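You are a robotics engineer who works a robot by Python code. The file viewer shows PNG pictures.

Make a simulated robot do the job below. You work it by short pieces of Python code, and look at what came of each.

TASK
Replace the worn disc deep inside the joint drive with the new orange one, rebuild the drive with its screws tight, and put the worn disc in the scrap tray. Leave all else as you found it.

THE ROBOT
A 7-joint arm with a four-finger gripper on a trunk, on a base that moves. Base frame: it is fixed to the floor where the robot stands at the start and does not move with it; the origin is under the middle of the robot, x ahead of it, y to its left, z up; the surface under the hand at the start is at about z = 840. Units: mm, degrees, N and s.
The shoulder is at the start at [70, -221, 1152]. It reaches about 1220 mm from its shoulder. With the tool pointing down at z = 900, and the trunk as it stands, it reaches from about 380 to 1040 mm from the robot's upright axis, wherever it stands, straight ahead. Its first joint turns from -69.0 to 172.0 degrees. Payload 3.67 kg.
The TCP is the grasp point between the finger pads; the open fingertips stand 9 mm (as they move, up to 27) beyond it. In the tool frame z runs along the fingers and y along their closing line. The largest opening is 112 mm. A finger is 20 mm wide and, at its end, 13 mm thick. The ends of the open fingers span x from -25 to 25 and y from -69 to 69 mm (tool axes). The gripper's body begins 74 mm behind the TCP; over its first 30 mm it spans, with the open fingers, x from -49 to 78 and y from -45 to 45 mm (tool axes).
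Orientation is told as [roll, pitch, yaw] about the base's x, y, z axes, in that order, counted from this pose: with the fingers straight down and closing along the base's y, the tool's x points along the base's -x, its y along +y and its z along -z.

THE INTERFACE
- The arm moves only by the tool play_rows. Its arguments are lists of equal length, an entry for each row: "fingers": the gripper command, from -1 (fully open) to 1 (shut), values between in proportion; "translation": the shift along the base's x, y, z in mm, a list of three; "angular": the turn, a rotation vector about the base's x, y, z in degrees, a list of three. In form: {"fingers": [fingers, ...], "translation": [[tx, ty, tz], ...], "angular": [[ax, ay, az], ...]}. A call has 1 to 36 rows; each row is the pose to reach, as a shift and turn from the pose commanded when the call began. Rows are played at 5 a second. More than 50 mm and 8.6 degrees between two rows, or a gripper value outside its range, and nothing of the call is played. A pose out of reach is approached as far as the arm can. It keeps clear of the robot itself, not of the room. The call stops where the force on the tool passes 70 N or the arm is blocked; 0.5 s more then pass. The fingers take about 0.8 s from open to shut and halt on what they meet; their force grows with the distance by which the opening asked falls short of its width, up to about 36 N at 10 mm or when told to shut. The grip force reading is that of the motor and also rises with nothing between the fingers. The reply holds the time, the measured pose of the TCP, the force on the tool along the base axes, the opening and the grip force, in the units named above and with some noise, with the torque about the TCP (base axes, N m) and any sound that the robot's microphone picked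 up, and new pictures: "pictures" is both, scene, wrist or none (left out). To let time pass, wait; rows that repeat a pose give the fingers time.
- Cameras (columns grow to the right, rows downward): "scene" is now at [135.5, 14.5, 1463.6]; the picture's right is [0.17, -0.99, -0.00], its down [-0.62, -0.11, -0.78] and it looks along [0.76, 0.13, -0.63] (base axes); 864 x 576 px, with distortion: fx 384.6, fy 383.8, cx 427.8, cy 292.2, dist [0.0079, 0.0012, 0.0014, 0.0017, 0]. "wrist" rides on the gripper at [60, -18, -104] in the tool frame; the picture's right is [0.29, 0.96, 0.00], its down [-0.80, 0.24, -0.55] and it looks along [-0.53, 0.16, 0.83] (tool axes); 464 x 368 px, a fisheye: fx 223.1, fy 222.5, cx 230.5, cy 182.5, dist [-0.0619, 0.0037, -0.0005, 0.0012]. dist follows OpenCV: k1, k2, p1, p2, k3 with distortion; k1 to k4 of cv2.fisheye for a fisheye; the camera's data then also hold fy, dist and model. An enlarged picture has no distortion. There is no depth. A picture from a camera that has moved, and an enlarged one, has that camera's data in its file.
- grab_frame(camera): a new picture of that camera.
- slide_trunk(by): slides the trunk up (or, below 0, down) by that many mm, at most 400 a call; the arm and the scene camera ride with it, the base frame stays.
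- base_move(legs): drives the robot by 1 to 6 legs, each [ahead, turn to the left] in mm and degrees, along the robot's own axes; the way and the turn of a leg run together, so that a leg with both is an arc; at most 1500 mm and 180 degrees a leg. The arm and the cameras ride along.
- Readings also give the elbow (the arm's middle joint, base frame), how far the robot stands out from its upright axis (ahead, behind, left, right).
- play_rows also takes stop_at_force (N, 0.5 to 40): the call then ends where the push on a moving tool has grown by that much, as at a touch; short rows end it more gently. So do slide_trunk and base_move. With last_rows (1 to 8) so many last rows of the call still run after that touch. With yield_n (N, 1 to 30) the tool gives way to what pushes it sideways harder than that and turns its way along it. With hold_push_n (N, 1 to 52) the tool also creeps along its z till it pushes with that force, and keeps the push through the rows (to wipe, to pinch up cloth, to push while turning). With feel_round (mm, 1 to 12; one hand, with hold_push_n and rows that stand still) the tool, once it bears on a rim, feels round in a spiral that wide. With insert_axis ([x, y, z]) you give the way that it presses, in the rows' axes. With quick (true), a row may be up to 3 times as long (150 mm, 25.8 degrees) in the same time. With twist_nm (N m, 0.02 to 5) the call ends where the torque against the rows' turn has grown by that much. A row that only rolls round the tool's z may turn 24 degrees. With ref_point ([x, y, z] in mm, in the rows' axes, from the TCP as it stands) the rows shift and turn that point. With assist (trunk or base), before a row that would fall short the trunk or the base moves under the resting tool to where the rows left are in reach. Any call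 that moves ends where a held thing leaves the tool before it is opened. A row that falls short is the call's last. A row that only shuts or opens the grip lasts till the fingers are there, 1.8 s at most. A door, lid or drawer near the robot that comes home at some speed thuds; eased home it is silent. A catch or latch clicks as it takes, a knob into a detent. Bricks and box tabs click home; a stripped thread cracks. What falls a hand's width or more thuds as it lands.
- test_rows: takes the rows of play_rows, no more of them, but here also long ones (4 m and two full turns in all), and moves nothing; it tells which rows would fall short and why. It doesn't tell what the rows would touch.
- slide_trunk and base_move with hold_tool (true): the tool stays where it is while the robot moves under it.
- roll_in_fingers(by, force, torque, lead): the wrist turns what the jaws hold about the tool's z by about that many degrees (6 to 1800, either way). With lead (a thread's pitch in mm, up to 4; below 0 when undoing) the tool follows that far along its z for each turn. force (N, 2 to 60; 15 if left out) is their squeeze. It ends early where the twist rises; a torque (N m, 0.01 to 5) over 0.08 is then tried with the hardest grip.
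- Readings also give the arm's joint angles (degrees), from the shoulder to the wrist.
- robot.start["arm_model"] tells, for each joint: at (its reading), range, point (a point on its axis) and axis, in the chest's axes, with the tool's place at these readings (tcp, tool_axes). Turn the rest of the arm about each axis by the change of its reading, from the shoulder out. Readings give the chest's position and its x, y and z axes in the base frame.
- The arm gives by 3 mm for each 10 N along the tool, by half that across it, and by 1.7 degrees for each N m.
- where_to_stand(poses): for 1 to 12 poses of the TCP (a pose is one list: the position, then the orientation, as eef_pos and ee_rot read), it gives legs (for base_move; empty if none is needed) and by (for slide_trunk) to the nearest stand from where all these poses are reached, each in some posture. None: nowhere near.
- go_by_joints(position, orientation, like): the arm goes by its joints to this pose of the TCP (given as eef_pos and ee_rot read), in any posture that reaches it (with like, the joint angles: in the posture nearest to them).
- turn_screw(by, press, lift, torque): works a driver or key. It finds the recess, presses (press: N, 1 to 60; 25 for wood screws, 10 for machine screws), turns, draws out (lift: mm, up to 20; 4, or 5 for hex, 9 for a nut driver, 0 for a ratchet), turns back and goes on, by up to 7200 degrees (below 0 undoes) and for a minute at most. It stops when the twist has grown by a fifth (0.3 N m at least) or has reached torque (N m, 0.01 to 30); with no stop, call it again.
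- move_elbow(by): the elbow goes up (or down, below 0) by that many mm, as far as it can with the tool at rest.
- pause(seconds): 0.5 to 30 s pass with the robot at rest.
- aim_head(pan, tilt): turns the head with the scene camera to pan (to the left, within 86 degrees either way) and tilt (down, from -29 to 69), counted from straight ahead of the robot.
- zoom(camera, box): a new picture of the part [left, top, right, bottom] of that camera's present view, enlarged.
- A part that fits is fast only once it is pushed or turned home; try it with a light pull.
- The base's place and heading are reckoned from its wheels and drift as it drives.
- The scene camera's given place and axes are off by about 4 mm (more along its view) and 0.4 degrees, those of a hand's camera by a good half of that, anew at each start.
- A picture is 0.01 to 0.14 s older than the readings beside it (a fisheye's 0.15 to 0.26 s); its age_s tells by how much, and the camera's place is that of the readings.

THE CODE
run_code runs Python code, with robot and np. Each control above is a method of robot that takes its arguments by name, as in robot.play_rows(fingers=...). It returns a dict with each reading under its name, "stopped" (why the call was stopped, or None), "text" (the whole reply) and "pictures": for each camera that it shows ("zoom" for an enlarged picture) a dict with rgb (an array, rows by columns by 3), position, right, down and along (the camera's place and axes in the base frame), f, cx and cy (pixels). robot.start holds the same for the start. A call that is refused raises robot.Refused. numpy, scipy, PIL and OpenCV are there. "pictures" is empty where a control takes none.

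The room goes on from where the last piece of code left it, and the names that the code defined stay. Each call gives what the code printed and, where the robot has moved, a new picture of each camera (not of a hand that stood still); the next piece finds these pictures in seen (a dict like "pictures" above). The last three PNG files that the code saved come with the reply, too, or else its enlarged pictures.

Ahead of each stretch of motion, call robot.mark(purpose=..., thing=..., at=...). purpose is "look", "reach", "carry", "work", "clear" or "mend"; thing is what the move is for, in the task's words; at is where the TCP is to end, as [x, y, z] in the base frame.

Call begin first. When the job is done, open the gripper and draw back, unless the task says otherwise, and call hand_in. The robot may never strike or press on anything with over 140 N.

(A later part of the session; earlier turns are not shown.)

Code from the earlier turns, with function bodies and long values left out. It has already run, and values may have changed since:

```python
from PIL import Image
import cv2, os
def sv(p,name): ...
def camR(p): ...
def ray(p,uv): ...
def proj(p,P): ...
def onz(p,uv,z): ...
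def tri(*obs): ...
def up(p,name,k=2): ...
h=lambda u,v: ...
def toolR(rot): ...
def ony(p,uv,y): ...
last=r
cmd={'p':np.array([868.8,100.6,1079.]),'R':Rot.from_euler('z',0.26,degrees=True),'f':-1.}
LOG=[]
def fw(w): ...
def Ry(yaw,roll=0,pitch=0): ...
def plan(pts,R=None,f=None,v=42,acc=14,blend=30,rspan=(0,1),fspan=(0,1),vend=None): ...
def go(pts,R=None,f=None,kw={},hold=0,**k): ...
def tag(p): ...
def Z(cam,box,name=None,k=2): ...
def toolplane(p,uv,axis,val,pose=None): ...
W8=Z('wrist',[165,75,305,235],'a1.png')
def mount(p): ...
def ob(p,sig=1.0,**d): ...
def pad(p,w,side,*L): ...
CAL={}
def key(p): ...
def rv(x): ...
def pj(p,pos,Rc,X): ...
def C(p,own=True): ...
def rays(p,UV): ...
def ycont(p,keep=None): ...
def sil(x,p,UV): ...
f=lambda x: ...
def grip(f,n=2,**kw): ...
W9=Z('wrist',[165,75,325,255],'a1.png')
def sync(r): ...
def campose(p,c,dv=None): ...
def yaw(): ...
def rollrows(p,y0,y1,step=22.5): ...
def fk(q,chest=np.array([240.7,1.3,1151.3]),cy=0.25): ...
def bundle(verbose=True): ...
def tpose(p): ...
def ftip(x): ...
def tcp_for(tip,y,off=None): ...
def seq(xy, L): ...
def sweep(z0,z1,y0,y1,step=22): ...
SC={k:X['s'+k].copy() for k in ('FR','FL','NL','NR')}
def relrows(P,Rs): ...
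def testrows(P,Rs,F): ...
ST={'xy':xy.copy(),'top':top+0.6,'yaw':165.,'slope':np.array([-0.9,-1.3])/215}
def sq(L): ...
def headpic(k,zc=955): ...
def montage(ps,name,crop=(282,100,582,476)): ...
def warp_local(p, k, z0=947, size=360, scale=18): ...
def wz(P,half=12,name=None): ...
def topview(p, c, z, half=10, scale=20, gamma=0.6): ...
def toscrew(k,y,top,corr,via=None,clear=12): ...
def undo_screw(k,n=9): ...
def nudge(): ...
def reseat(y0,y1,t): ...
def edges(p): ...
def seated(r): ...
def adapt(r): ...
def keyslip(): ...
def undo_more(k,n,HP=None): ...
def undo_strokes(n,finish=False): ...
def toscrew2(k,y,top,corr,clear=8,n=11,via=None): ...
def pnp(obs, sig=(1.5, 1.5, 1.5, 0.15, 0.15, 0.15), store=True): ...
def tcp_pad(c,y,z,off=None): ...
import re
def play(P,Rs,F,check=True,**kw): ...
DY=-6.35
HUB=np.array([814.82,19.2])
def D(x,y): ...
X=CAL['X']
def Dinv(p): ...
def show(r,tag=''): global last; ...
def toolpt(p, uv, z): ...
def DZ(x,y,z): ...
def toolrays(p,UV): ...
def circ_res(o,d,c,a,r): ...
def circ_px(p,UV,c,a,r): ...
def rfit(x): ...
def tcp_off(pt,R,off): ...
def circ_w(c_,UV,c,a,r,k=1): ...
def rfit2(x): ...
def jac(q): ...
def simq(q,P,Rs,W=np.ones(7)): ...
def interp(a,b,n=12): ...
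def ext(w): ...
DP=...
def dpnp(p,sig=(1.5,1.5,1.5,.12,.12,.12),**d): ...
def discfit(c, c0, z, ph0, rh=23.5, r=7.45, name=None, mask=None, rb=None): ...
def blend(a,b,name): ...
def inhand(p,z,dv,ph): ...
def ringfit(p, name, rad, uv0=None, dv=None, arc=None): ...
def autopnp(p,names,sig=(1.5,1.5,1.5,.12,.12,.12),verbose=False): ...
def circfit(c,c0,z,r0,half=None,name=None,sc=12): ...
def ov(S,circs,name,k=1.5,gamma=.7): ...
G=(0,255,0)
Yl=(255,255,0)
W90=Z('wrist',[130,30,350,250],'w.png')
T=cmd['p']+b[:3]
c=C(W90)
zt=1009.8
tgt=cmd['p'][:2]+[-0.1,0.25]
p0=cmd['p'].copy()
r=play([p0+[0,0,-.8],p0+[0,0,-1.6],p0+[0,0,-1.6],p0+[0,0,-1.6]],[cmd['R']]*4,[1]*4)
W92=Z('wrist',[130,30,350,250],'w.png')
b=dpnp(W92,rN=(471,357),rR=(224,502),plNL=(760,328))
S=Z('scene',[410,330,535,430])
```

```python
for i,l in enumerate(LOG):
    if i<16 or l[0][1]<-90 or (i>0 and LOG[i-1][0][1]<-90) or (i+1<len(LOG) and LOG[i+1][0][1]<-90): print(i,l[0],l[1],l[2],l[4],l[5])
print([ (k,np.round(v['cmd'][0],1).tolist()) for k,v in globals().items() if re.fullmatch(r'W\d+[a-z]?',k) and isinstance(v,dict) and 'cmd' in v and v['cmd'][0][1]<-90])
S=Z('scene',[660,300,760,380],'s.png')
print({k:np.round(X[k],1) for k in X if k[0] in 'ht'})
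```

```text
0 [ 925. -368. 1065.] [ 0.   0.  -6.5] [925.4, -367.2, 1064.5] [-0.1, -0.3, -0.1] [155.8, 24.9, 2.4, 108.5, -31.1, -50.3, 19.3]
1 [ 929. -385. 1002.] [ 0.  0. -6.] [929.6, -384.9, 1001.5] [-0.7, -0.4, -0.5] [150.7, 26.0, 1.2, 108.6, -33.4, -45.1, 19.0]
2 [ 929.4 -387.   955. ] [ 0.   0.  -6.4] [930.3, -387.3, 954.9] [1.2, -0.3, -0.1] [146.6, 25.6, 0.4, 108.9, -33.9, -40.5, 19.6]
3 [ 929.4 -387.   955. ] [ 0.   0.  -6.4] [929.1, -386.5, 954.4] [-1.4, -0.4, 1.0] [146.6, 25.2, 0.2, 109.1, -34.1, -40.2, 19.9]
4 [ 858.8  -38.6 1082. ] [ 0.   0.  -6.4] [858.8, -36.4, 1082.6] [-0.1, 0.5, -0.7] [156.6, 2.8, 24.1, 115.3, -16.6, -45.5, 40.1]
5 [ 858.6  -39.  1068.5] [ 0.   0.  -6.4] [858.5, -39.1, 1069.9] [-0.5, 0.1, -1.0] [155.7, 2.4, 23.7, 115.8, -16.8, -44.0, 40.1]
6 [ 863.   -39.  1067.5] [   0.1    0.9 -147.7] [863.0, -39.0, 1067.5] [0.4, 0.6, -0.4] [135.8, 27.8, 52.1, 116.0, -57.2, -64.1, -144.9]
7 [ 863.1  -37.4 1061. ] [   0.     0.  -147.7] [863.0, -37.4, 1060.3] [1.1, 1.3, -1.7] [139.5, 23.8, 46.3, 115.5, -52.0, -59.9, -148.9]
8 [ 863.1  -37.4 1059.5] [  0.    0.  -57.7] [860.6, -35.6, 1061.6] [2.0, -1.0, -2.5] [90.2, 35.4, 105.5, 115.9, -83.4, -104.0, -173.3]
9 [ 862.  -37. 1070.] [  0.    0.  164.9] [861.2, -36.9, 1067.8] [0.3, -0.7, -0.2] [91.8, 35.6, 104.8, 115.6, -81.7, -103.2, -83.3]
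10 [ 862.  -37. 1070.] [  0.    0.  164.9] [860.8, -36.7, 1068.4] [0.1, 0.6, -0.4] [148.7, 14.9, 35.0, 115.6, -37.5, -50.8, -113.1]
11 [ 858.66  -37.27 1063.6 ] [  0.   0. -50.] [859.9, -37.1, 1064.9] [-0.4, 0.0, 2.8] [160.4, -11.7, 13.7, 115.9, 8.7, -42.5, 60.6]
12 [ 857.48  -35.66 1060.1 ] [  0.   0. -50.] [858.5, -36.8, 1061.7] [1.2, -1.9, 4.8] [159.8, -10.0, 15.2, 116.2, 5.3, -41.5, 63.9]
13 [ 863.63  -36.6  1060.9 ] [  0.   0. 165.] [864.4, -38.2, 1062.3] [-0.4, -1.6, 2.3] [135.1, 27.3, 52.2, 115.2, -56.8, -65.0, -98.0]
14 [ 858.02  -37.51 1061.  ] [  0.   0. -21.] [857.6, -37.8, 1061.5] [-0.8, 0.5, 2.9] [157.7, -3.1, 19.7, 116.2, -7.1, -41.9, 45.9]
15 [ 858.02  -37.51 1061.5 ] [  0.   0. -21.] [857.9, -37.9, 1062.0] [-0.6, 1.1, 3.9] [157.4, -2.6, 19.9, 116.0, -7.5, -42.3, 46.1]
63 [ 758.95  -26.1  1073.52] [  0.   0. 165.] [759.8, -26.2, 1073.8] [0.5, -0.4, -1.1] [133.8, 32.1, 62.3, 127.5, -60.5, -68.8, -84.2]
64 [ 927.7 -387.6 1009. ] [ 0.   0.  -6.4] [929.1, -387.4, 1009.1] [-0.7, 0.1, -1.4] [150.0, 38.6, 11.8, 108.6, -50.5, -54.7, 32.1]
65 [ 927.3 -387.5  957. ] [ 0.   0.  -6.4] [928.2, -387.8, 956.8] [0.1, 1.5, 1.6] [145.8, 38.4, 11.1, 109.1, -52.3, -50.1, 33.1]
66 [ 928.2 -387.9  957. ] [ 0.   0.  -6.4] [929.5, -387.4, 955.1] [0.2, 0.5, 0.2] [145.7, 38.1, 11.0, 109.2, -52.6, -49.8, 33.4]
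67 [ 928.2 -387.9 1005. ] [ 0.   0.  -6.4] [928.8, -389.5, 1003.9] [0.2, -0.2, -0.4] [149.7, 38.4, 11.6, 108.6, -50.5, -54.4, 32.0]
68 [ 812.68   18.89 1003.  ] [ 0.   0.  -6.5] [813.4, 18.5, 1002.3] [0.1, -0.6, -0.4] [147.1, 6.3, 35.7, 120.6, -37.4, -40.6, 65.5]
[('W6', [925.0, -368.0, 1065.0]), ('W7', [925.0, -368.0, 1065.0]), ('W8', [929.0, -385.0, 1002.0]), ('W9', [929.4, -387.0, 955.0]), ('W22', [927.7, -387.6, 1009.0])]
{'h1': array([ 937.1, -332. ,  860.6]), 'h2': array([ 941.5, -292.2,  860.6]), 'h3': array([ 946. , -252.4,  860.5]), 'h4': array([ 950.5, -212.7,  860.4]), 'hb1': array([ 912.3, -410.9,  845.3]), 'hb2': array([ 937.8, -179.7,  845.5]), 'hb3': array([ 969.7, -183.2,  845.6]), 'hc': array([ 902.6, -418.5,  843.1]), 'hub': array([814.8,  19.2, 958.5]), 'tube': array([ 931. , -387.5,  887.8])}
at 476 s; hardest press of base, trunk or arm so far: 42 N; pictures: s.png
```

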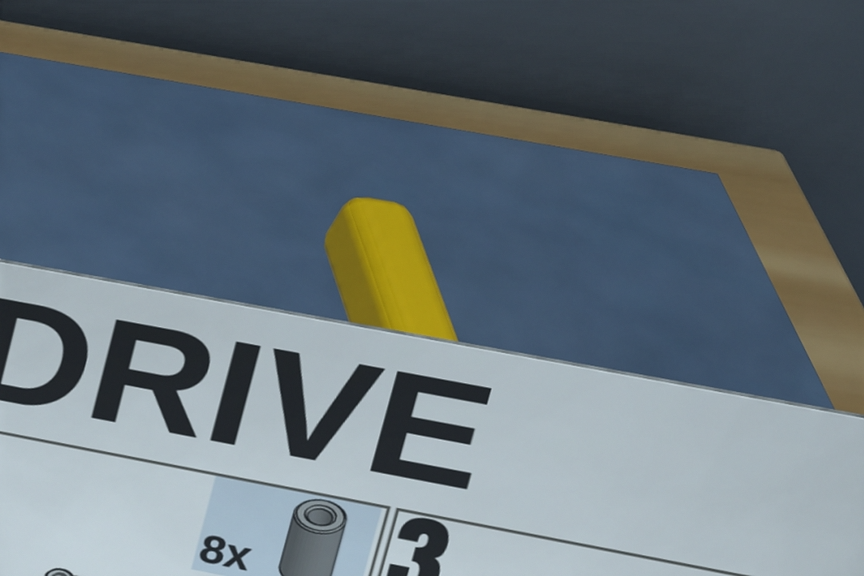

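```python
EA,EB=np.array([782,-107,1105.]),np.array([738,-490,1105.])
def clear_sheet(q):
    p,R,pts=fk(q);best=1e9
    E=[EA+(EB-EA)*t for t in np.linspace(0,1,25)]+[EA+[-30*t,0,-120*t] for t in (0.5,1)]
    chain=list(pts[1:])+[p]
    for a,b in zip(chain[:-1],chain[1:]):
        for t in np.linspace(0,1,12):
            x=a+(b-a)*t;best=min(best,min(np.linalg.norm(x-e) for e in E))
    return round(best),np.round(pts[3]).tolist()
p0=cmd['p'].copy()
P,Rs,F=plan([(p0[0],p0[1],1008),(915,-70,1020),(935,-200,1020),(928.8,-387.2,1020),(928.8,-387.2,1000)],Ry(-6.4),v=42,acc=11,blend=[16,40,40,16])
Q=simq(last['joint angles'],P,Rs)
for p,q in list(zip(P,Q))[::2]: print(np.round(p),np.round(q),clear_sheet(q))
up(W8,'w8.png',2);up(W9,'w9.png',2)
```

```text
[815.  19. 978.] [134.  17.  47. 121. -59. -51.  83.] (131, [691.0, -348.0, 1485.0])
[ 828.    8. 1010.] [136.  20.  48. 119. -57. -55.  80.] (124, [678.0, -369.0, 1491.0])
[ 886.  -44. 1016.] [134.  25.  46. 114. -57. -59.  71.] (121, [677.0, -410.0, 1471.0])
[ 922. -114. 1020.] [134.  30.  43. 111. -58. -61.  64.] (140, [662.0, -459.0, 1454.0])
[ 933. -195. 1020.] [136.  37.  40. 111. -61. -64.  58.] (160, [632.0, -515.0, 1438.0])
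[ 932. -276. 1020.] [138.  44.  36. 111. -63. -66.  51.] (169, [593.0, -567.0, 1419.0])
[ 930. -353. 1020.] [141.  51.  33. 109. -65. -69.  45.] (175, [554.0, -611.0, 1397.0])
[ 929. -387. 1005.] [141.  54.  31. 109. -67. -69.  42.] (178, [541.0, -627.0, 1382.0])
at 476 s; hardest press of base, trunk or arm so far: 42 N; pictures: w8.png, w9.png
```

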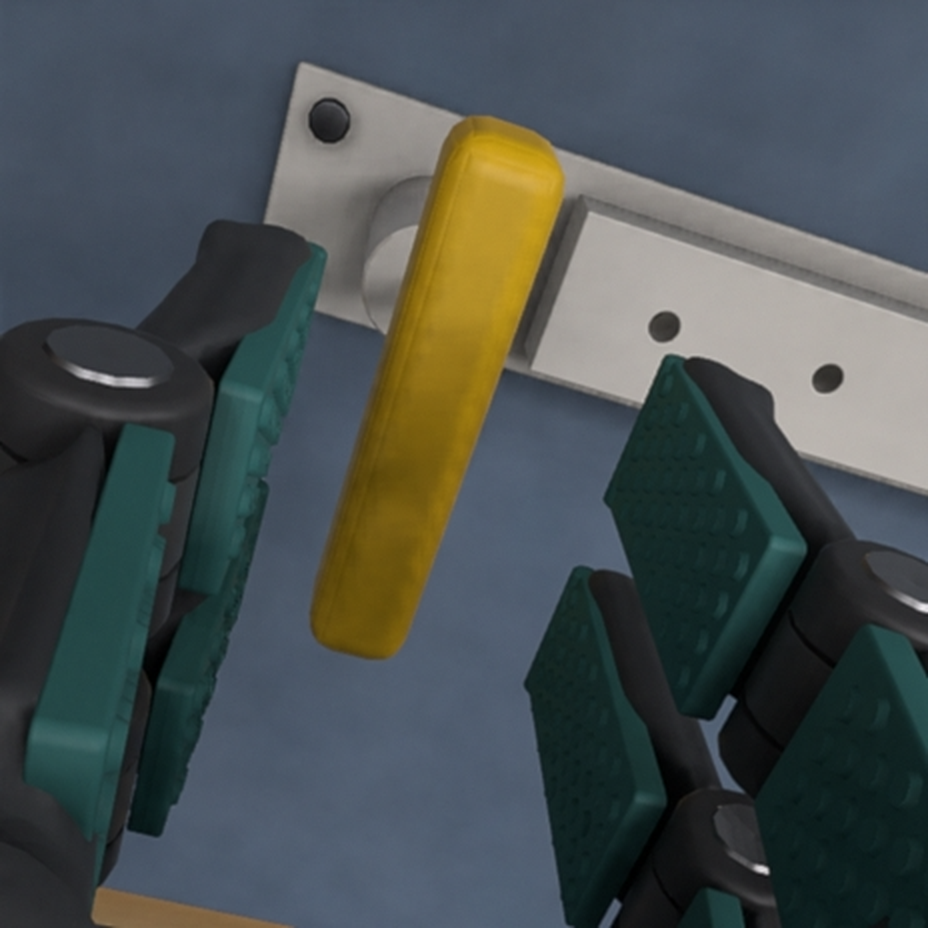

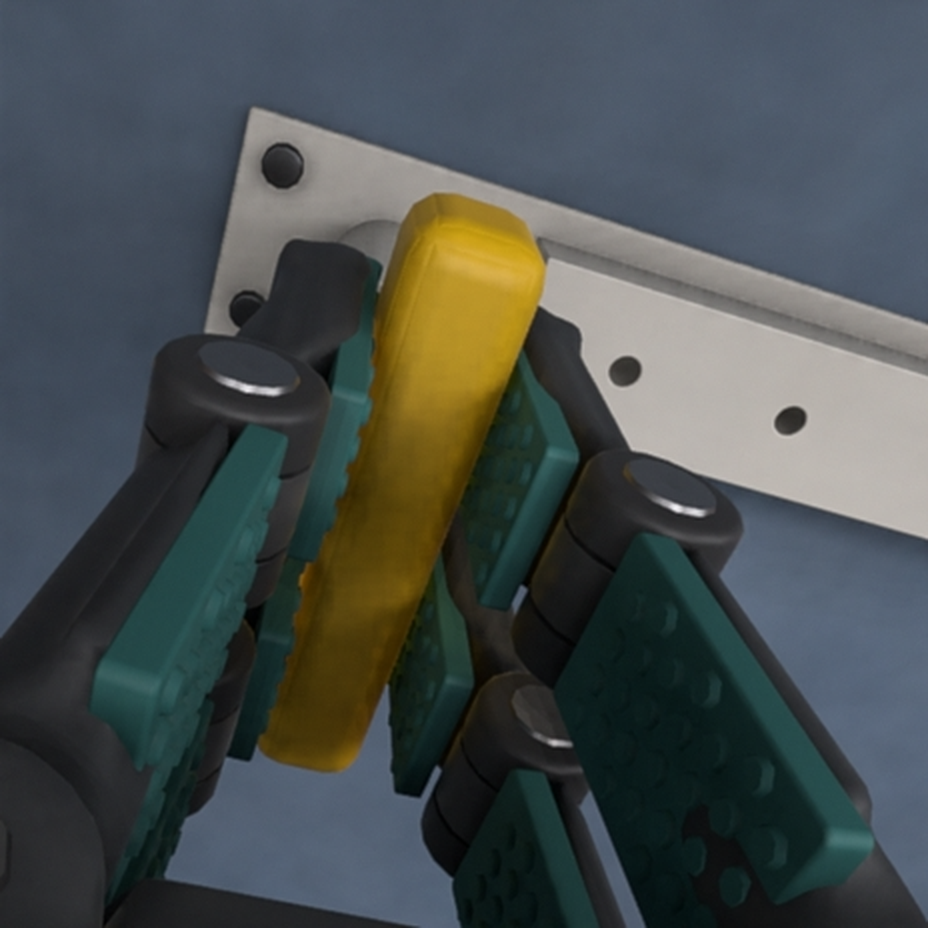

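```python
robot.mark(purpose='clear',thing='hub with bearing and cross',at=[814.7,19.3,1008])
p0=cmd['p'].copy()
r=play([p0+[0,0,1.0],p0+[0,0,2.0]],[cmd['R']]*2,[fw(34)]*2)
r=go([(p0[0],p0[1],1005)],v=20,acc=10)
robot.mark(purpose='reach',thing='hex key',at=[928.8,-387.2,955])
r=robot.move_elbow(by=75);show(r)
P,Rs,F=plan([(915,-70,1020),(935,-200,1020),(928.8,-387.2,1020),(928.8,-387.2,1002)],Ry(-6.4),v=42,acc=11,blend=[40,40,16])
Q=simq(last['joint angles'],P,Rs)
for p,q in list(zip(P,Q))[::3]: print(np.round(p),np.round(q),clear_sheet(q))
S=Z('scene',[410,330,535,430],'s.png')
```

```text
t 476.4 cmd [814.71  19.3  974.4 ] [ 0.    0.   -6.95] err [1.09 0.5  0.7 ] rot [0.1, 0.0, -7.2] F [0.0, 0.1, -0.7] M [0.01, 0.01, 0.0] w 34.0 g 0.1 q1,6,7 [134.1, -51.0, 83.3] elbow [694.0, -349.6, 1484.6]
t 477.6 cmd [ 814.71   19.3  1005.  ] [ 0.    0.   -6.95] err [ 0.99 -0.2  -0.3 ] rot [0.1, 0.0, -7.2] F [-0.1, 0.0, -0.5] M [-0.02, -0.01, -0.04] w 34.0 g 0.2 q1,6,7 [135.6, -54.0, 81.9] elbow [679.8, -359.0, 1489.6]
t 479.0 cmd [ 814.71   19.3  1005.  ] [ 0.    0.   -6.95] err [ 1.09  0.1  -0.6 ] rot [0.2, 0.0, -7.2] F [0.6, 0.5, 0.2] M [0.0, 0.01, 0.01] w 34.0 g 0.1 q1,6,7 [146.9, -41.2, 65.8] elbow [617.6, -256.5, 1565.4]
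[ 819.   16. 1006.] [147.   7.  35. 120. -37. -41.  65.] (128, [622.0, -261.0, 1568.0])
[ 879.  -38. 1015.] [144.  12.  32. 115. -39. -46.  58.] (119, [635.0, -308.0, 1551.0])
[ 927. -148. 1020.] [144.  21.  26. 111. -43. -50.  49.] (149, [627.0, -389.0, 1530.0])
[ 933. -271. 1020.] [147.  30.  19. 111. -47. -53.  41.] (169, [590.0, -472.0, 1513.0])
[ 929. -377. 1019.] [150.  38.  13. 109. -50. -56.  33.] (177, [550.0, -535.0, 1492.0])
at 479 s; hardest press of base, trunk or arm so far: 42 N; pictures: scene, wrist, s.png
```

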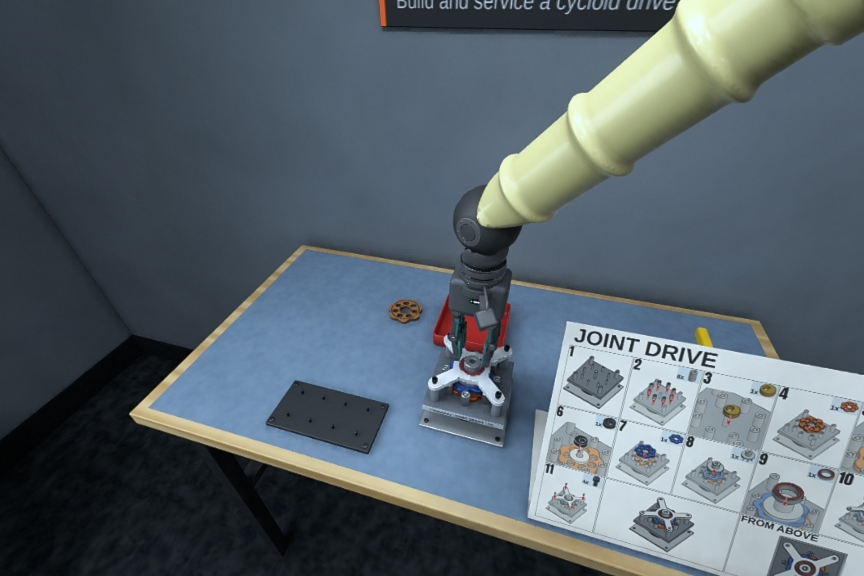

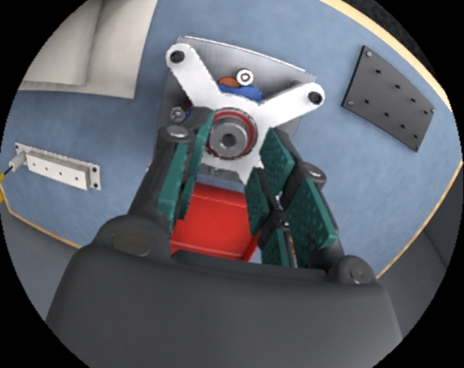

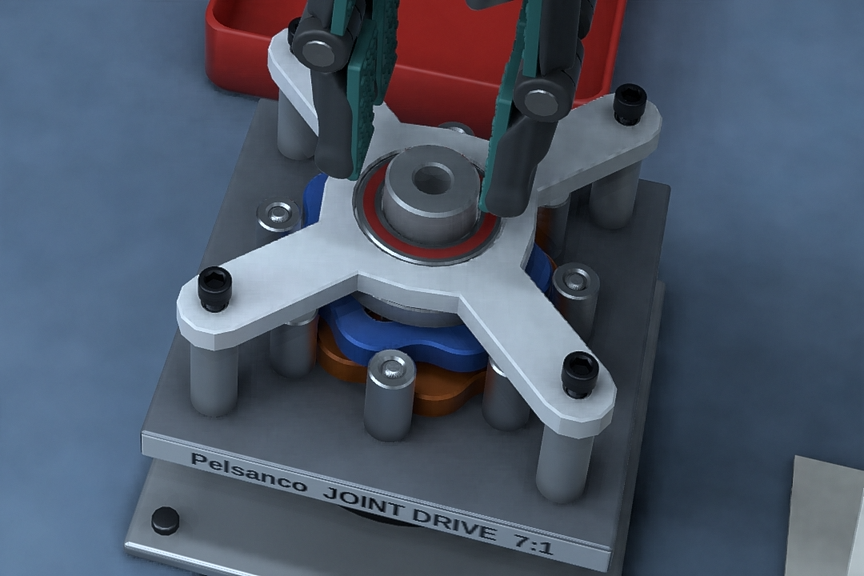

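```python
SOCK={}
for k_ in ('NL','NR'): SOCK[k_]=wz(np.r_[SC[k_][:2],957],half=12)
r=play(P,Rs,F)
r=robot.pause(seconds=0.5)
W93=Z('wrist',[165,75,305,215],'w.png')
SS={k_:headpic(k_) for k_ in SC}
ims=[]
for k_ in ('FR','FL','NL','NR'):
    im=topview(C(SS[k_]),SC[k_],956.8,half=7,scale=25,gamma=.45);cv2.circle(im,(175,175),125,(0,255,0),1);cv2.putText(im,k_,(5,20),0,.7,(255,255,0),2);ims.append(im)
im2=[np.zeros((350,350,3),np.uint8)]*2+[topview(C(SOCK[k_]),SC[k_],956.8,half=7,scale=25,gamma=.45) for k_ in ('NL','NR')]
Image.fromarray(np.vstack([np.hstack(ims),np.hstack(im2)])).save('f.png')
S=Z('scene',[410,330,535,430],'s.png')
```

```text
t 482.6 cmd [ 928.8 -387.2 1002. ] [ 0.   0.  -6.4] err [-0.4  0.2 -0.7] rot [-0.2, 0.1, -6.7] F [0.1, -0.8, 0.8] M [0.02, 0.0, -0.03] w 34.0 g 0.1 q1,6,7 [149.2, -54.3, 32.7] elbow [555.6, -534.7, 1486.5]
at 483 s; hardest press of base, trunk or arm so far: 42 N; pictures: scene, wrist, w.png, f.png, s.png
```

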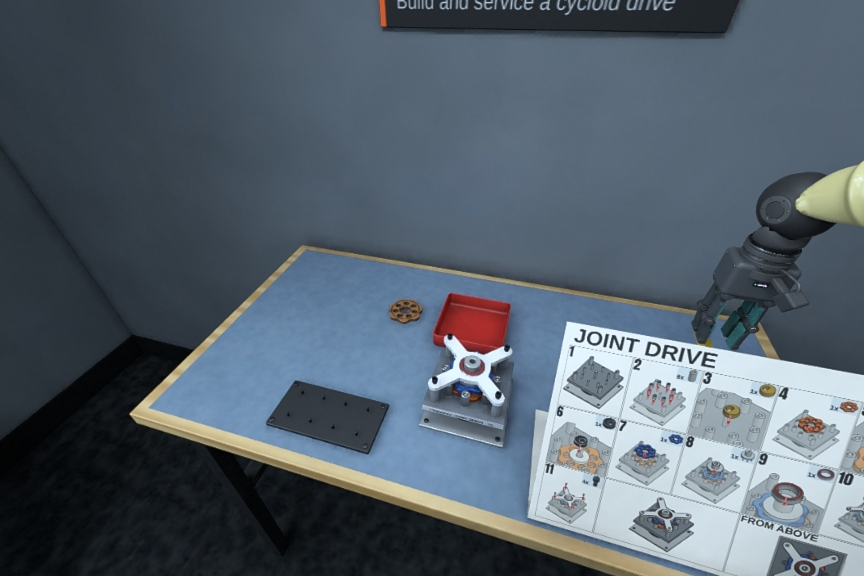

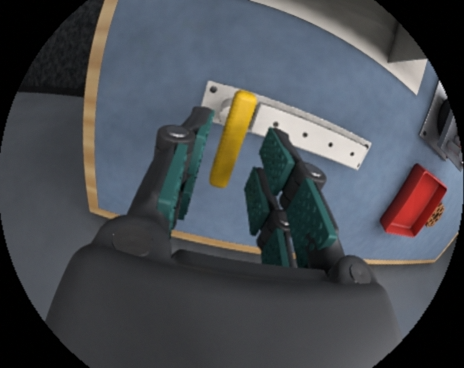

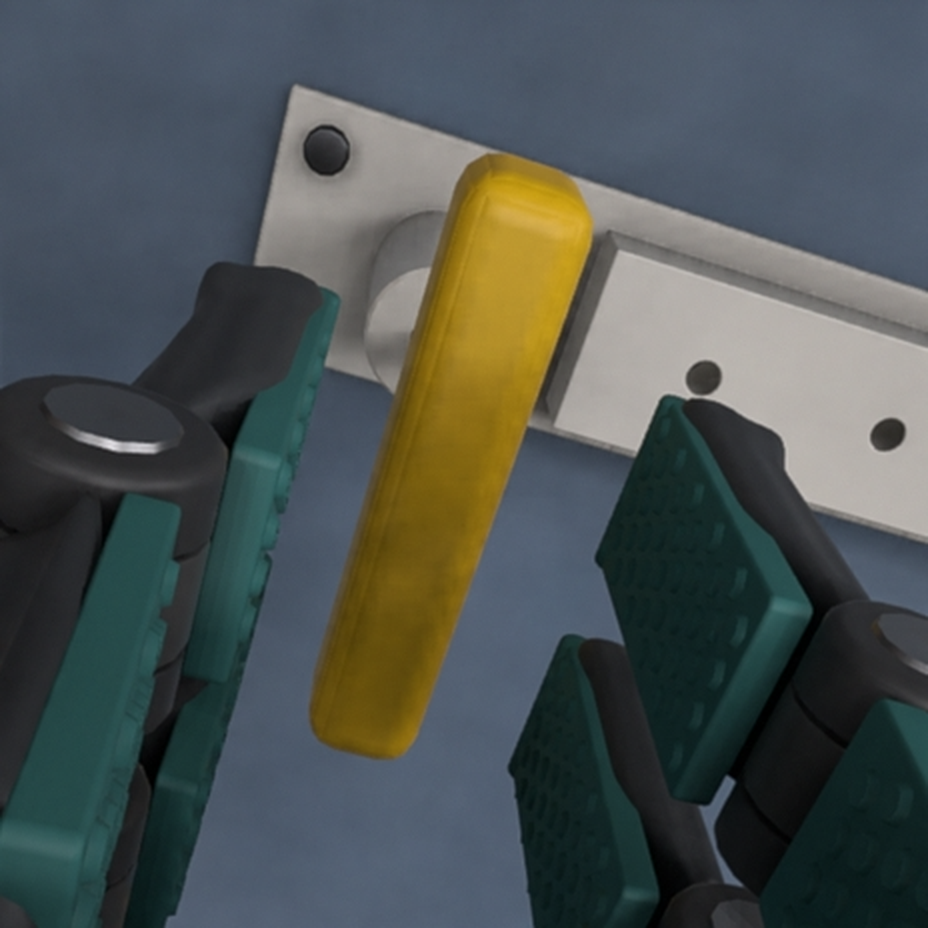

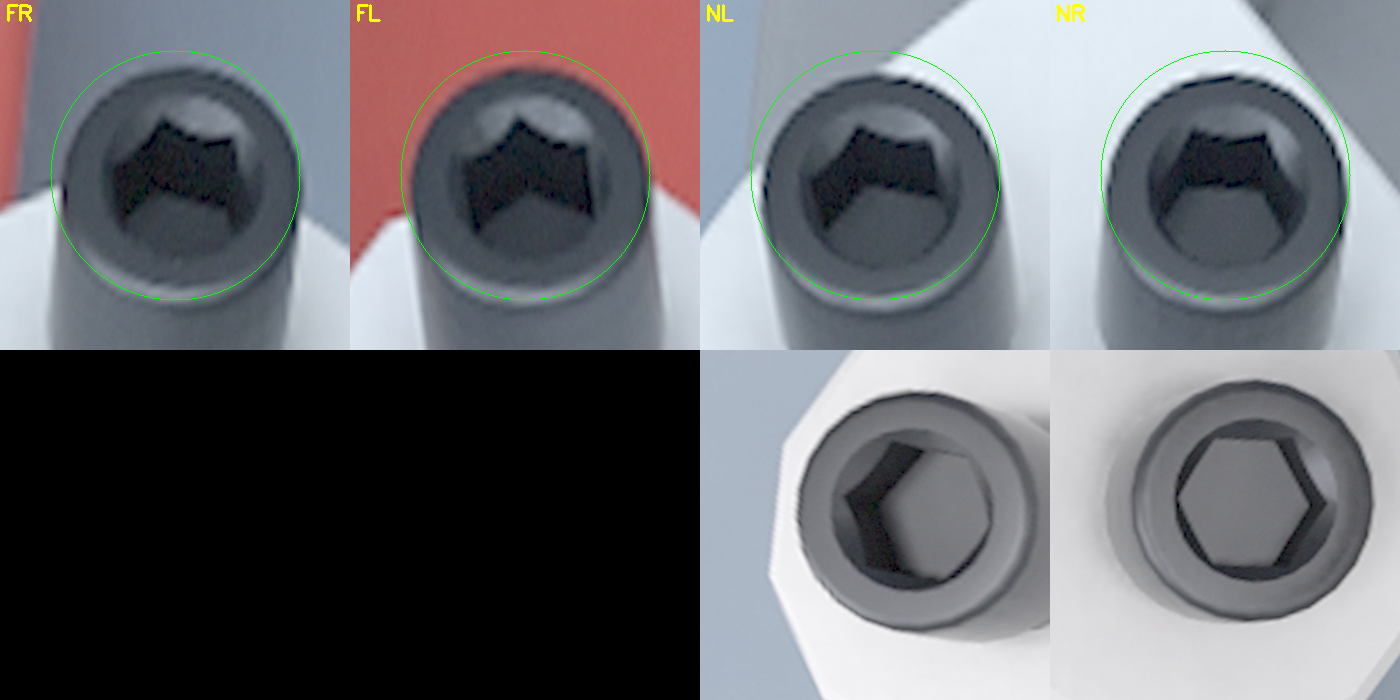

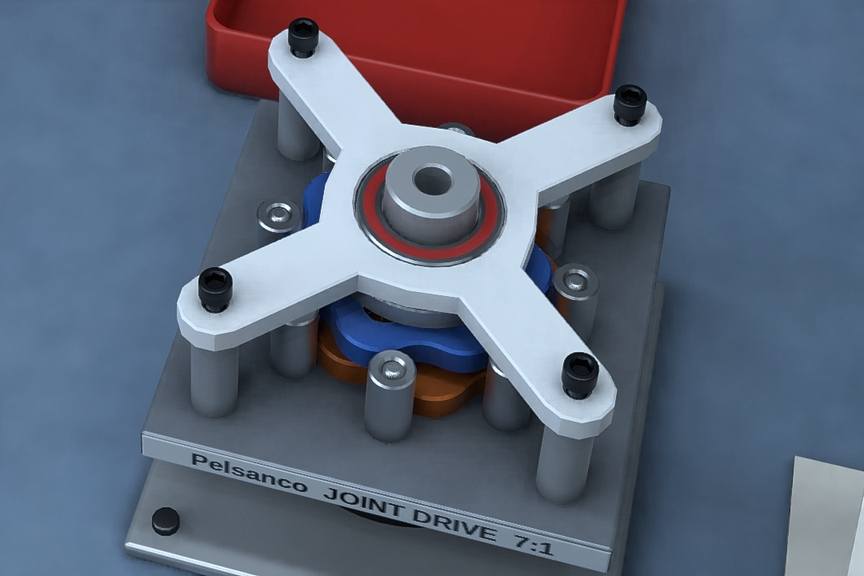

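```python
ALN={'FR':164.7,'FL':156.5,'NL':168.5,'NR':177.5}
def kview(p):
    c=C(p);im=topview(c,(931.1,-387.5),956,half=50,scale=9,gamma=.7)
    cv2.line(im,(450,0),(450,900),(0,255,0),1);cv2.line(im,(0,450),(900,450),(0,255,0),1)
    y=(im[...,1].astype(float)-im[...,2])/(im.sum(2)+30.)>0.08
    n,lab,st,ce=cv2.connectedComponentsWithStats(y.astype(np.uint8));i=1+np.argmax(st[1:,4])
    rect=cv2.minAreaRect(np.argwhere(lab==i)[:,::-1].astype(np.float32));print(931.1-(rect[0][1]-449.5)/9,-387.5-(rect[0][0]-449.5)/9,np.array(rect[1])/9,rect[2])
    return im
print(CAL['v'].get(key(W8)))
Image.fromarray(np.hstack([kview(W8)[:,250:650],kview(W93)[:,250:650]])).save('f.png')
a=dpnp(W93,h1=(703,377),h2=(887,434),hb1=(326,150),hc=(294,85))
kview(W93);
```

```text
[ 0.2   0.19 -0.25  0.02 -0.03 -0.05]
931.0722222222222 -387.5277845594618 [70.63 70.71] 45.0
931.0722222222222 -387.5277845594618 [70.63 70.71] 45.0
pnp [-0.32 -0.49  0.17 -0.    0.02 -0.08] rms px 0.2051518357163564
931.0722222222222 -387.5277845594618 [70.63 70.71] 45.0
at 483 s; hardest press of base, trunk or arm so far: 42 N; pictures: f.png
```

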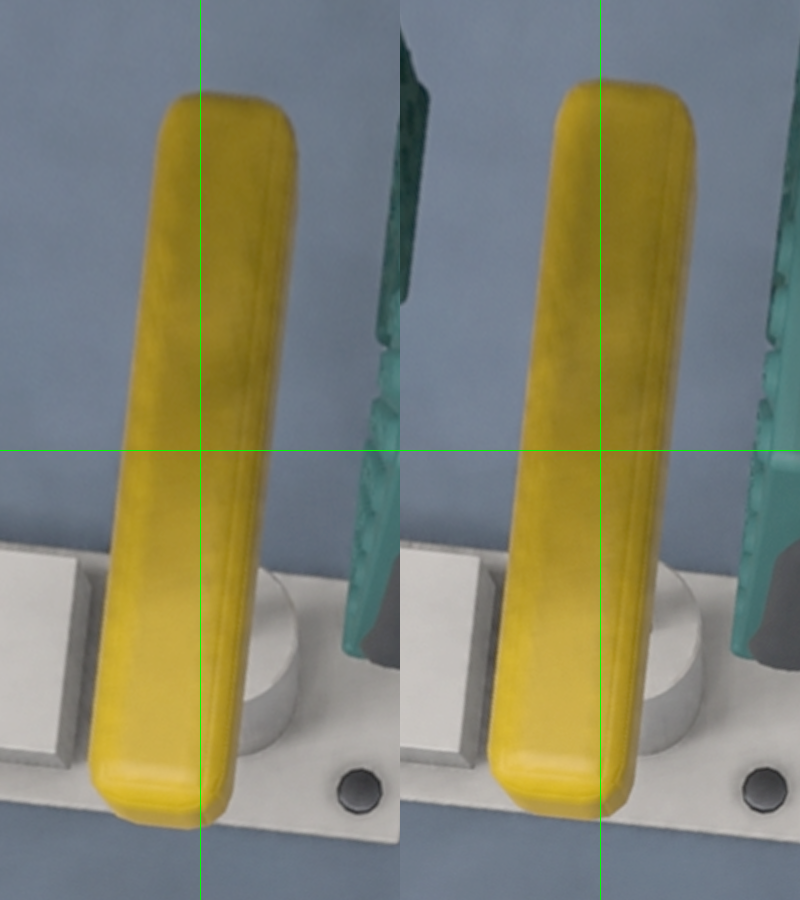

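```python
KG=np.array([931.6,-386.9,955.0])
r=go([(KG[0],KG[1],985),KG],f=fw(27),v=20,acc=9,blend=8,fspan=(0,.6))
r=grip(1,4)
W94=Z('wrist',[165,75,325,255],'w.png');blend(W9,W94,'b.png')
print(W9['f'],W94['f'])
```

```text
t 484.3 cmd [ 931.6 -386.9  955. ] [ 0.   0.  -6.4] err [-0.8  0.1 -0.2] rot [-0.1, 0.2, -6.7] F [0.6, 0.1, 0.5] M [0.02, -0.01, 0.0] w 27.4 g 0.0 q1,6,7 [145.1, -50.2, 34.0] elbow [579.5, -537.0, 1469.1]
t 485.5 cmd [ 931.6 -386.9  955. ] [ 0.   0.  -6.4] err [-0.9  0.2 -0.4] rot [0.1, 0.3, -6.7] F [-0.6, 1.1, 0.0] M [0.04, 0.06, 0.01] w 15.7 g 35.7 q1,6,7 [145.0, -50.3, 33.9] elbow [580.1, -537.2, 1466.9]
   | mean force: [-0.37, 0.48, 0.15]
487.1 487.1
at 486 s; hardest press of base, trunk or arm so far: 42 N; pictures: scene, wrist, w.png, b.png
```

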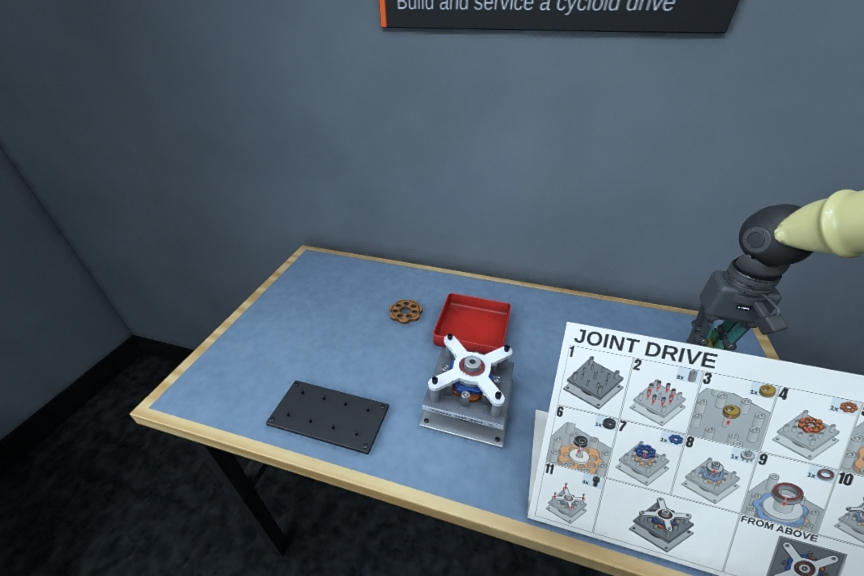

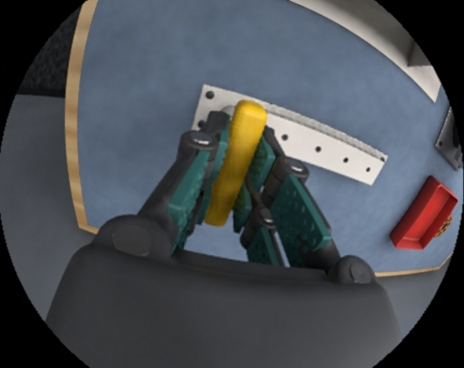

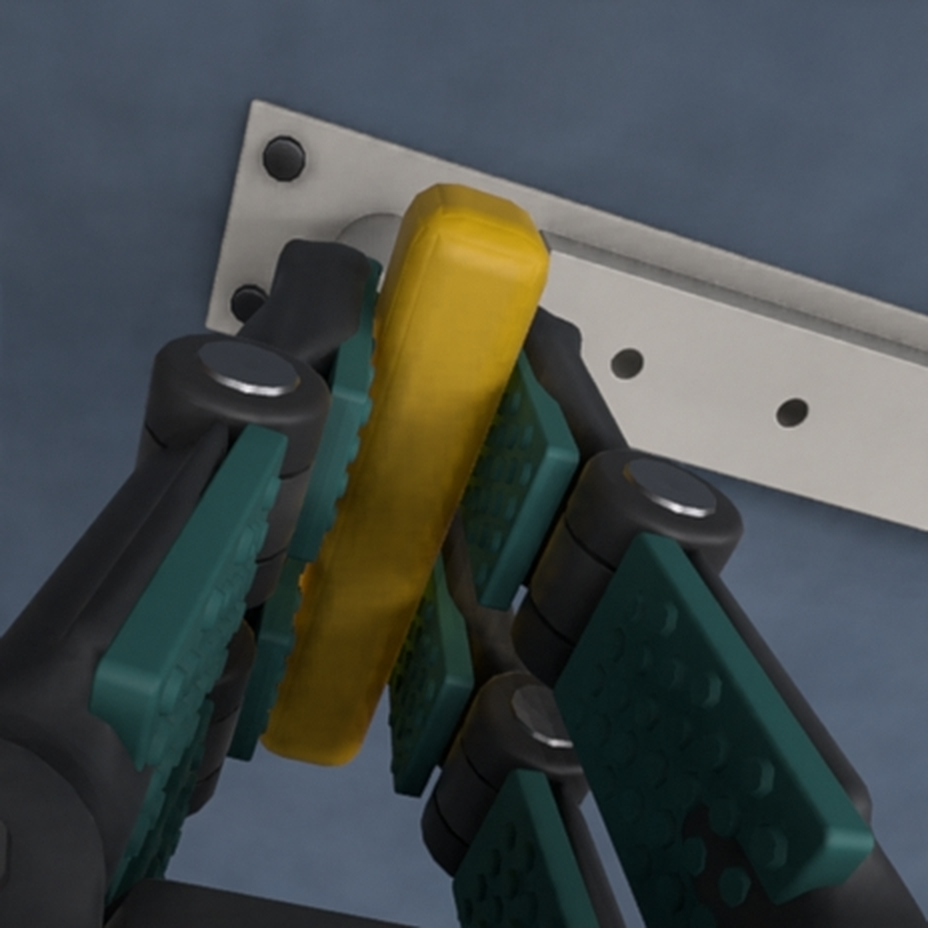

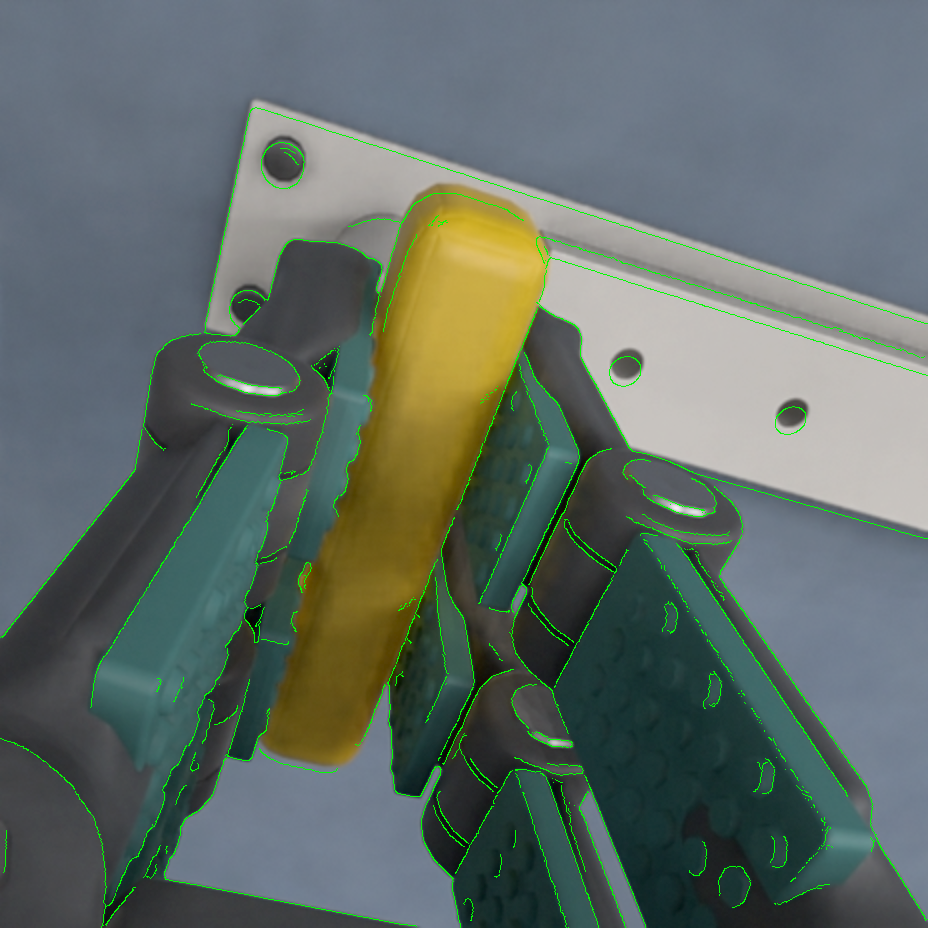

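```python
TIPO=np.array([-1.2,1.2,112.0])
ST['slope']=np.zeros(2)
y0=ALN['FR']
tip0=np.r_[SC['FR'][:2]+[0.1,0.5],962.0]
tg=tcp_for(tip0,y0);print(tg)
P,Rs,F=plan([(KG[0],KG[1],1045),(935,-230,1092),(920,-90,1092),(tg[0],tg[1],1092),tg],None,v=36,acc=9,blend=[30,40,40,12])
# yaw schedule by rows: start once past the sheet's corner
n=len(P);i0=next(i for i,p in enumerate(P) if p[1]>-170);print(n,i0)
Pp=np.array(P)
m=22  # rows for the turn
s=np.r_[0,np.cumsum(np.linalg.norm(np.diff(Pp[i0-1:],axis=0),axis=1))]
t=np.arange(1,m+1)/m;v0=np.linalg.norm(Pp[i0-1]-Pp[i0-2])
k=v0*m/s[-1];u=1-(1-t)**min(k,3.2)
tail=[np.array([np.interp(x*s[-1],s,Pp[i0-1:,j]) for j in range(3)]) for x in u]
P2=P[:i0]+tail;Y=[-6.4]*i0+list(-6.4+(y0+6.4)*t)
Rs2=[Ry(y) for y in Y]
Q=simq(last['joint angles'],P2,Rs2)
for p,y,q in list(zip(P2,Y,Q))[::2]: print(np.round(p),round(y),np.round(q),clear_sheet(q))
print(len(P2),np.round(np.linalg.norm(np.diff(np.array(P2),axis=0),axis=1)))
```

```text
[ 862.28  -36.82 1074.  ]
18 11
[ 932. -387.  959.] -6 [145.  38.  12. 109. -53. -50.  34.] (181, [577.0, -536.0, 1470.0])
[ 932. -387.  993.] -6 [148.  39.  12. 108. -51. -54.  33.] (181, [560.0, -538.0, 1481.0])
[ 932. -368. 1050.] -6 [152.  38.  14. 108. -48. -58.  32.] (179, [542.0, -528.0, 1503.0])
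[ 933. -303. 1070.] -6 [151.  33.  18. 109. -45. -58.  37.] (173, [556.0, -493.0, 1522.0])
[ 934. -238. 1088.] -6 [151.  28.  23. 109. -42. -58.  40.] (166, [570.0, -454.0, 1539.0])
[ 929. -171. 1092.] -6 [149.  24.  26. 109. -40. -57.  45.] (153, [586.0, -411.0, 1551.0])
[ 923. -127. 1092.] 9 [147.  23.  32. 109. -42. -58.  35.] (142, [603.0, -403.0, 1543.0])
[ 912.  -93. 1092.] 25 [145.  23.  37. 110. -44. -59.  25.] (131, [615.0, -400.0, 1535.0])
[ 897.  -70. 1092.] 40 [144.  23.  41. 111. -46. -61.  14.] (121, [623.0, -403.0, 1527.0])
[ 882.  -55. 1092.] 56 [142.  25.  45. 113. -49. -62.   2.] (113, [630.0, -411.0, 1517.0])
[ 871.  -45. 1091.] 71 [140.  26.  48. 114. -51. -64. -10.] (109, [638.0, -419.0, 1506.0])
[ 864.  -39. 1087.] 87 [138.  27.  51. 115. -54. -65. -22.] (107, [647.0, -428.0, 1491.0])
[ 863.  -37. 1080.] 102 [136.  28.  53. 115. -56. -66. -36.] (107, [658.0, -437.0, 1475.0])
[ 862.  -37. 1077.] 118 [134.  29.  56. 115. -58. -68. -50.] (107, [666.0, -446.0, 1459.0])
[ 862.  -37. 1075.] 134 [131.  30.  58. 115. -60. -70. -64.] (107, [673.0, -454.0, 1445.0])
[ 862.  -37. 1074.] 149 [130.  31.  60. 115. -62. -72. -78.] (107, [679.0, -461.0, 1431.0])
[ 862.  -37. 1074.] 165 [128.  32.  63. 115. -63. -73. -93.] (107, [685.0, -467.0, 1418.0])
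33 [13. 21. 30. 33. 34. 34. 34. 34. 34. 34. 23. 21. 19. 17. 15. 13. 11. 10.  8.  7.  6.  4.  4.  3.  2.  2.  1.  1.  0.  0.  0.  0.]
at 486 s; hardest press of base, trunk or arm so far: 42 N; pictures: none, as the robot has not moved
```

```python
robot.mark(purpose='carry',thing='hex key',at=tg.tolist())
r=play(P2+[P2[-1]]*2,Rs2+[Rs2[-1]]*2,[1]*(len(P2)+2))
ST.update(xy=tip0[:2].copy(),yaw=y0,top=956.5)
p=headpic('FR',960)
ov(p,[((*SC['FR'][:2],956.5),4.8,G),((*SC['FR'][:2],962),2.7,Yl),((*SC['FR'][:2],972),2.7,Yl)],'f.png')
W95=Z('wrist',[130,30,350,250],'w.png')
```

```text
t 492.6 cmd [ 862.28  -36.82 1074.  ] [  0.    0.  164.7] err [-0.18 -1.68  5.6 ] rot [-0.2, 0.5, 164.7] F [-0.5, 0.1, 11.3] M [0.03, -0.05, 0.0] w 15.9 g 35.6 q1,6,7 [128.1, -73.4, -93.0] elbow [685.0, -468.1, 1419.2]
   | mean force: [0.38, 0.14, 10.83]
at 493 s; hardest press of base, trunk or arm so far: 42 N; pictures: scene, wrist, f.png, w.png
```

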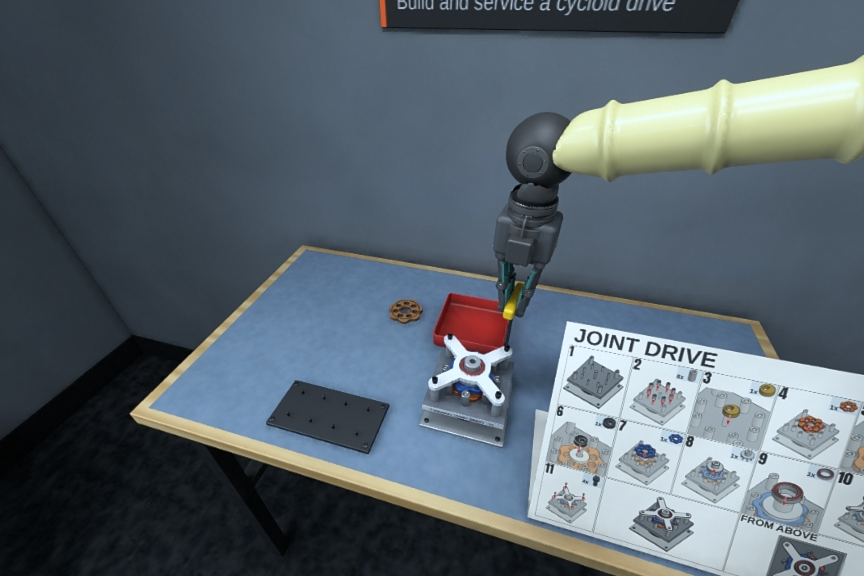

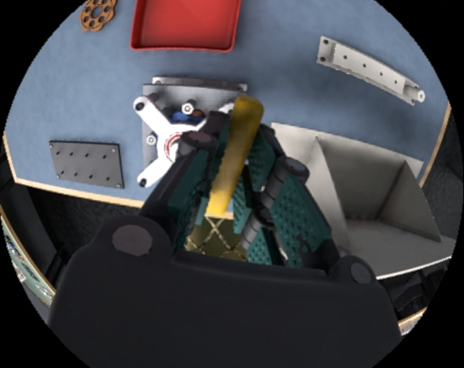

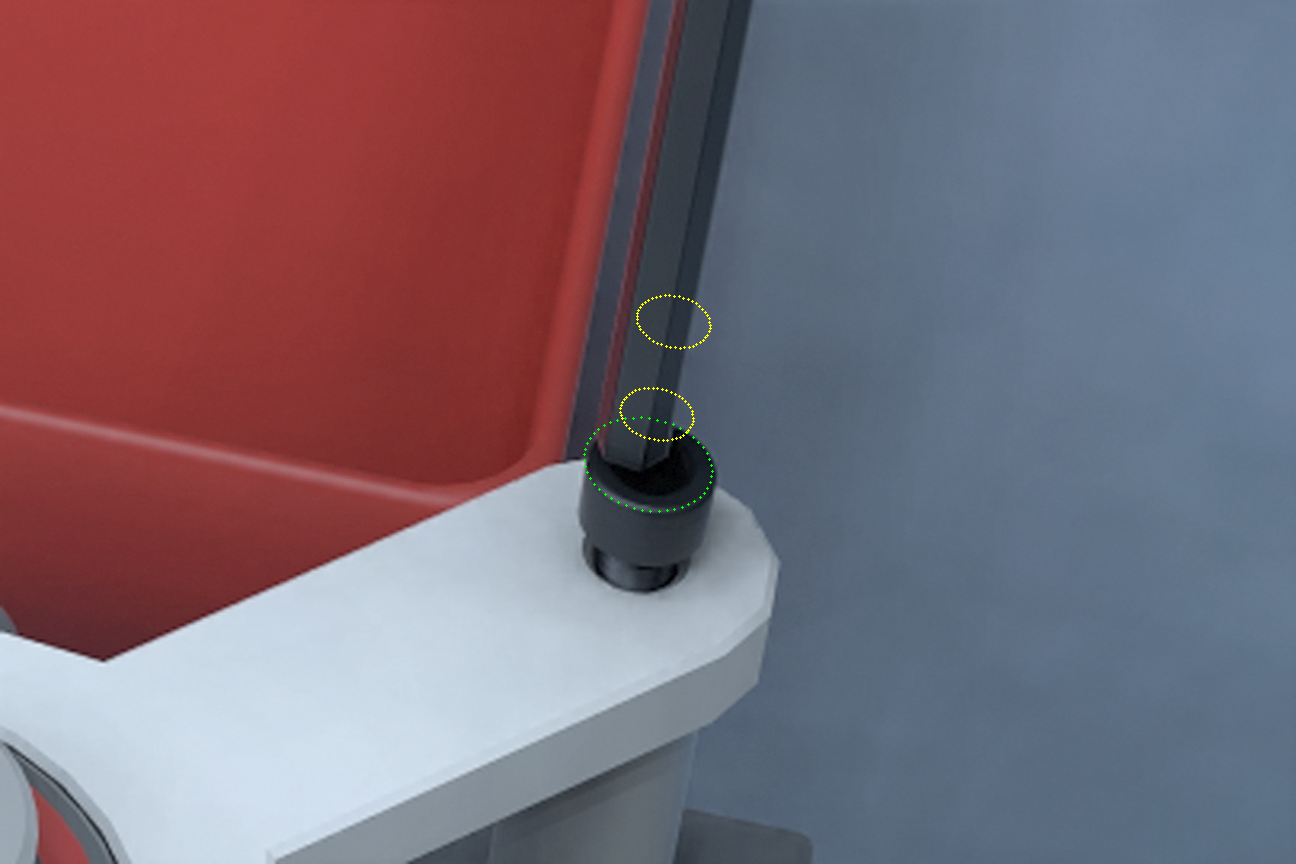

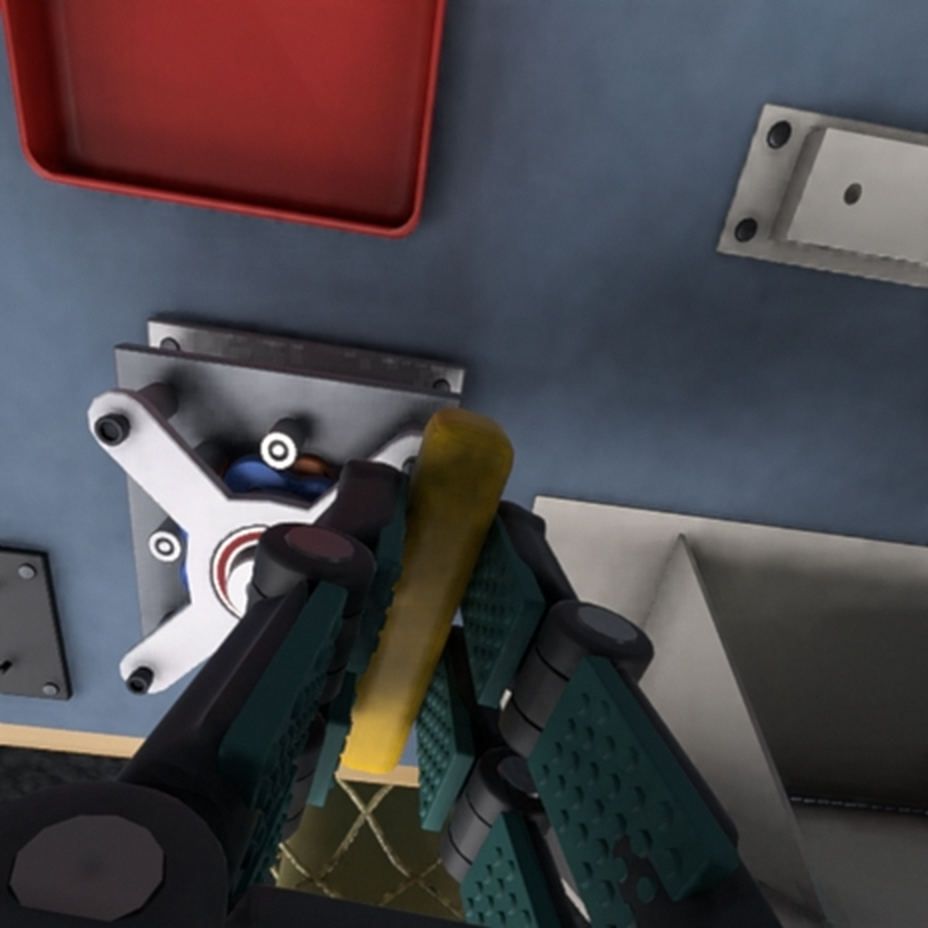

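```python
W96=Z('wrist',[165,75,325,255],'w.png');blend(W94,W96,'b.png')
S=Z('scene',[470,255,560,365],'s.png')
print(last['text'])
```

```text
time_s: 492.6
eef_pos: [862.1, -38.5, 1079.6]
ee_rot: [-0.2, 0.5, 164.7]
contact_force: [-0.5, 0.1, 11.3]
mean force: [0.38, 0.14, 10.83]
moment: [0.03, -0.05, 0.0]
width: 15.9
grasp_force: 35.6
joint angles: [128.1, 32.2, 62.9, 115.3, -62.8, -73.4, -93.0]
elbow: [685.0, -468.1, 1419.2]
joints allow a turn about the tool's z of: [310.0, -80.0]
trunk travel left (down, up): [-598.0, 242.0]
robot x, y, heading: [242.4, 1.6, 0.1]
stands out: [709.0, 280.0, 300.0, 561.0]
chest position: [239.9, 1.0, 1150.1]
chest axes: [[1.0, 0.0041, 0.0005], [-0.0041, 1.0, 0.0004], [-0.0005, -0.0004, 1.0]]
head pan, tilt: [9.8, 39.2]
hardest press of base, trunk or arm so far: 42 N
at 493 s; hardest press of base, trunk or arm so far: 42 N; pictures: w.png, b.png, s.png
```

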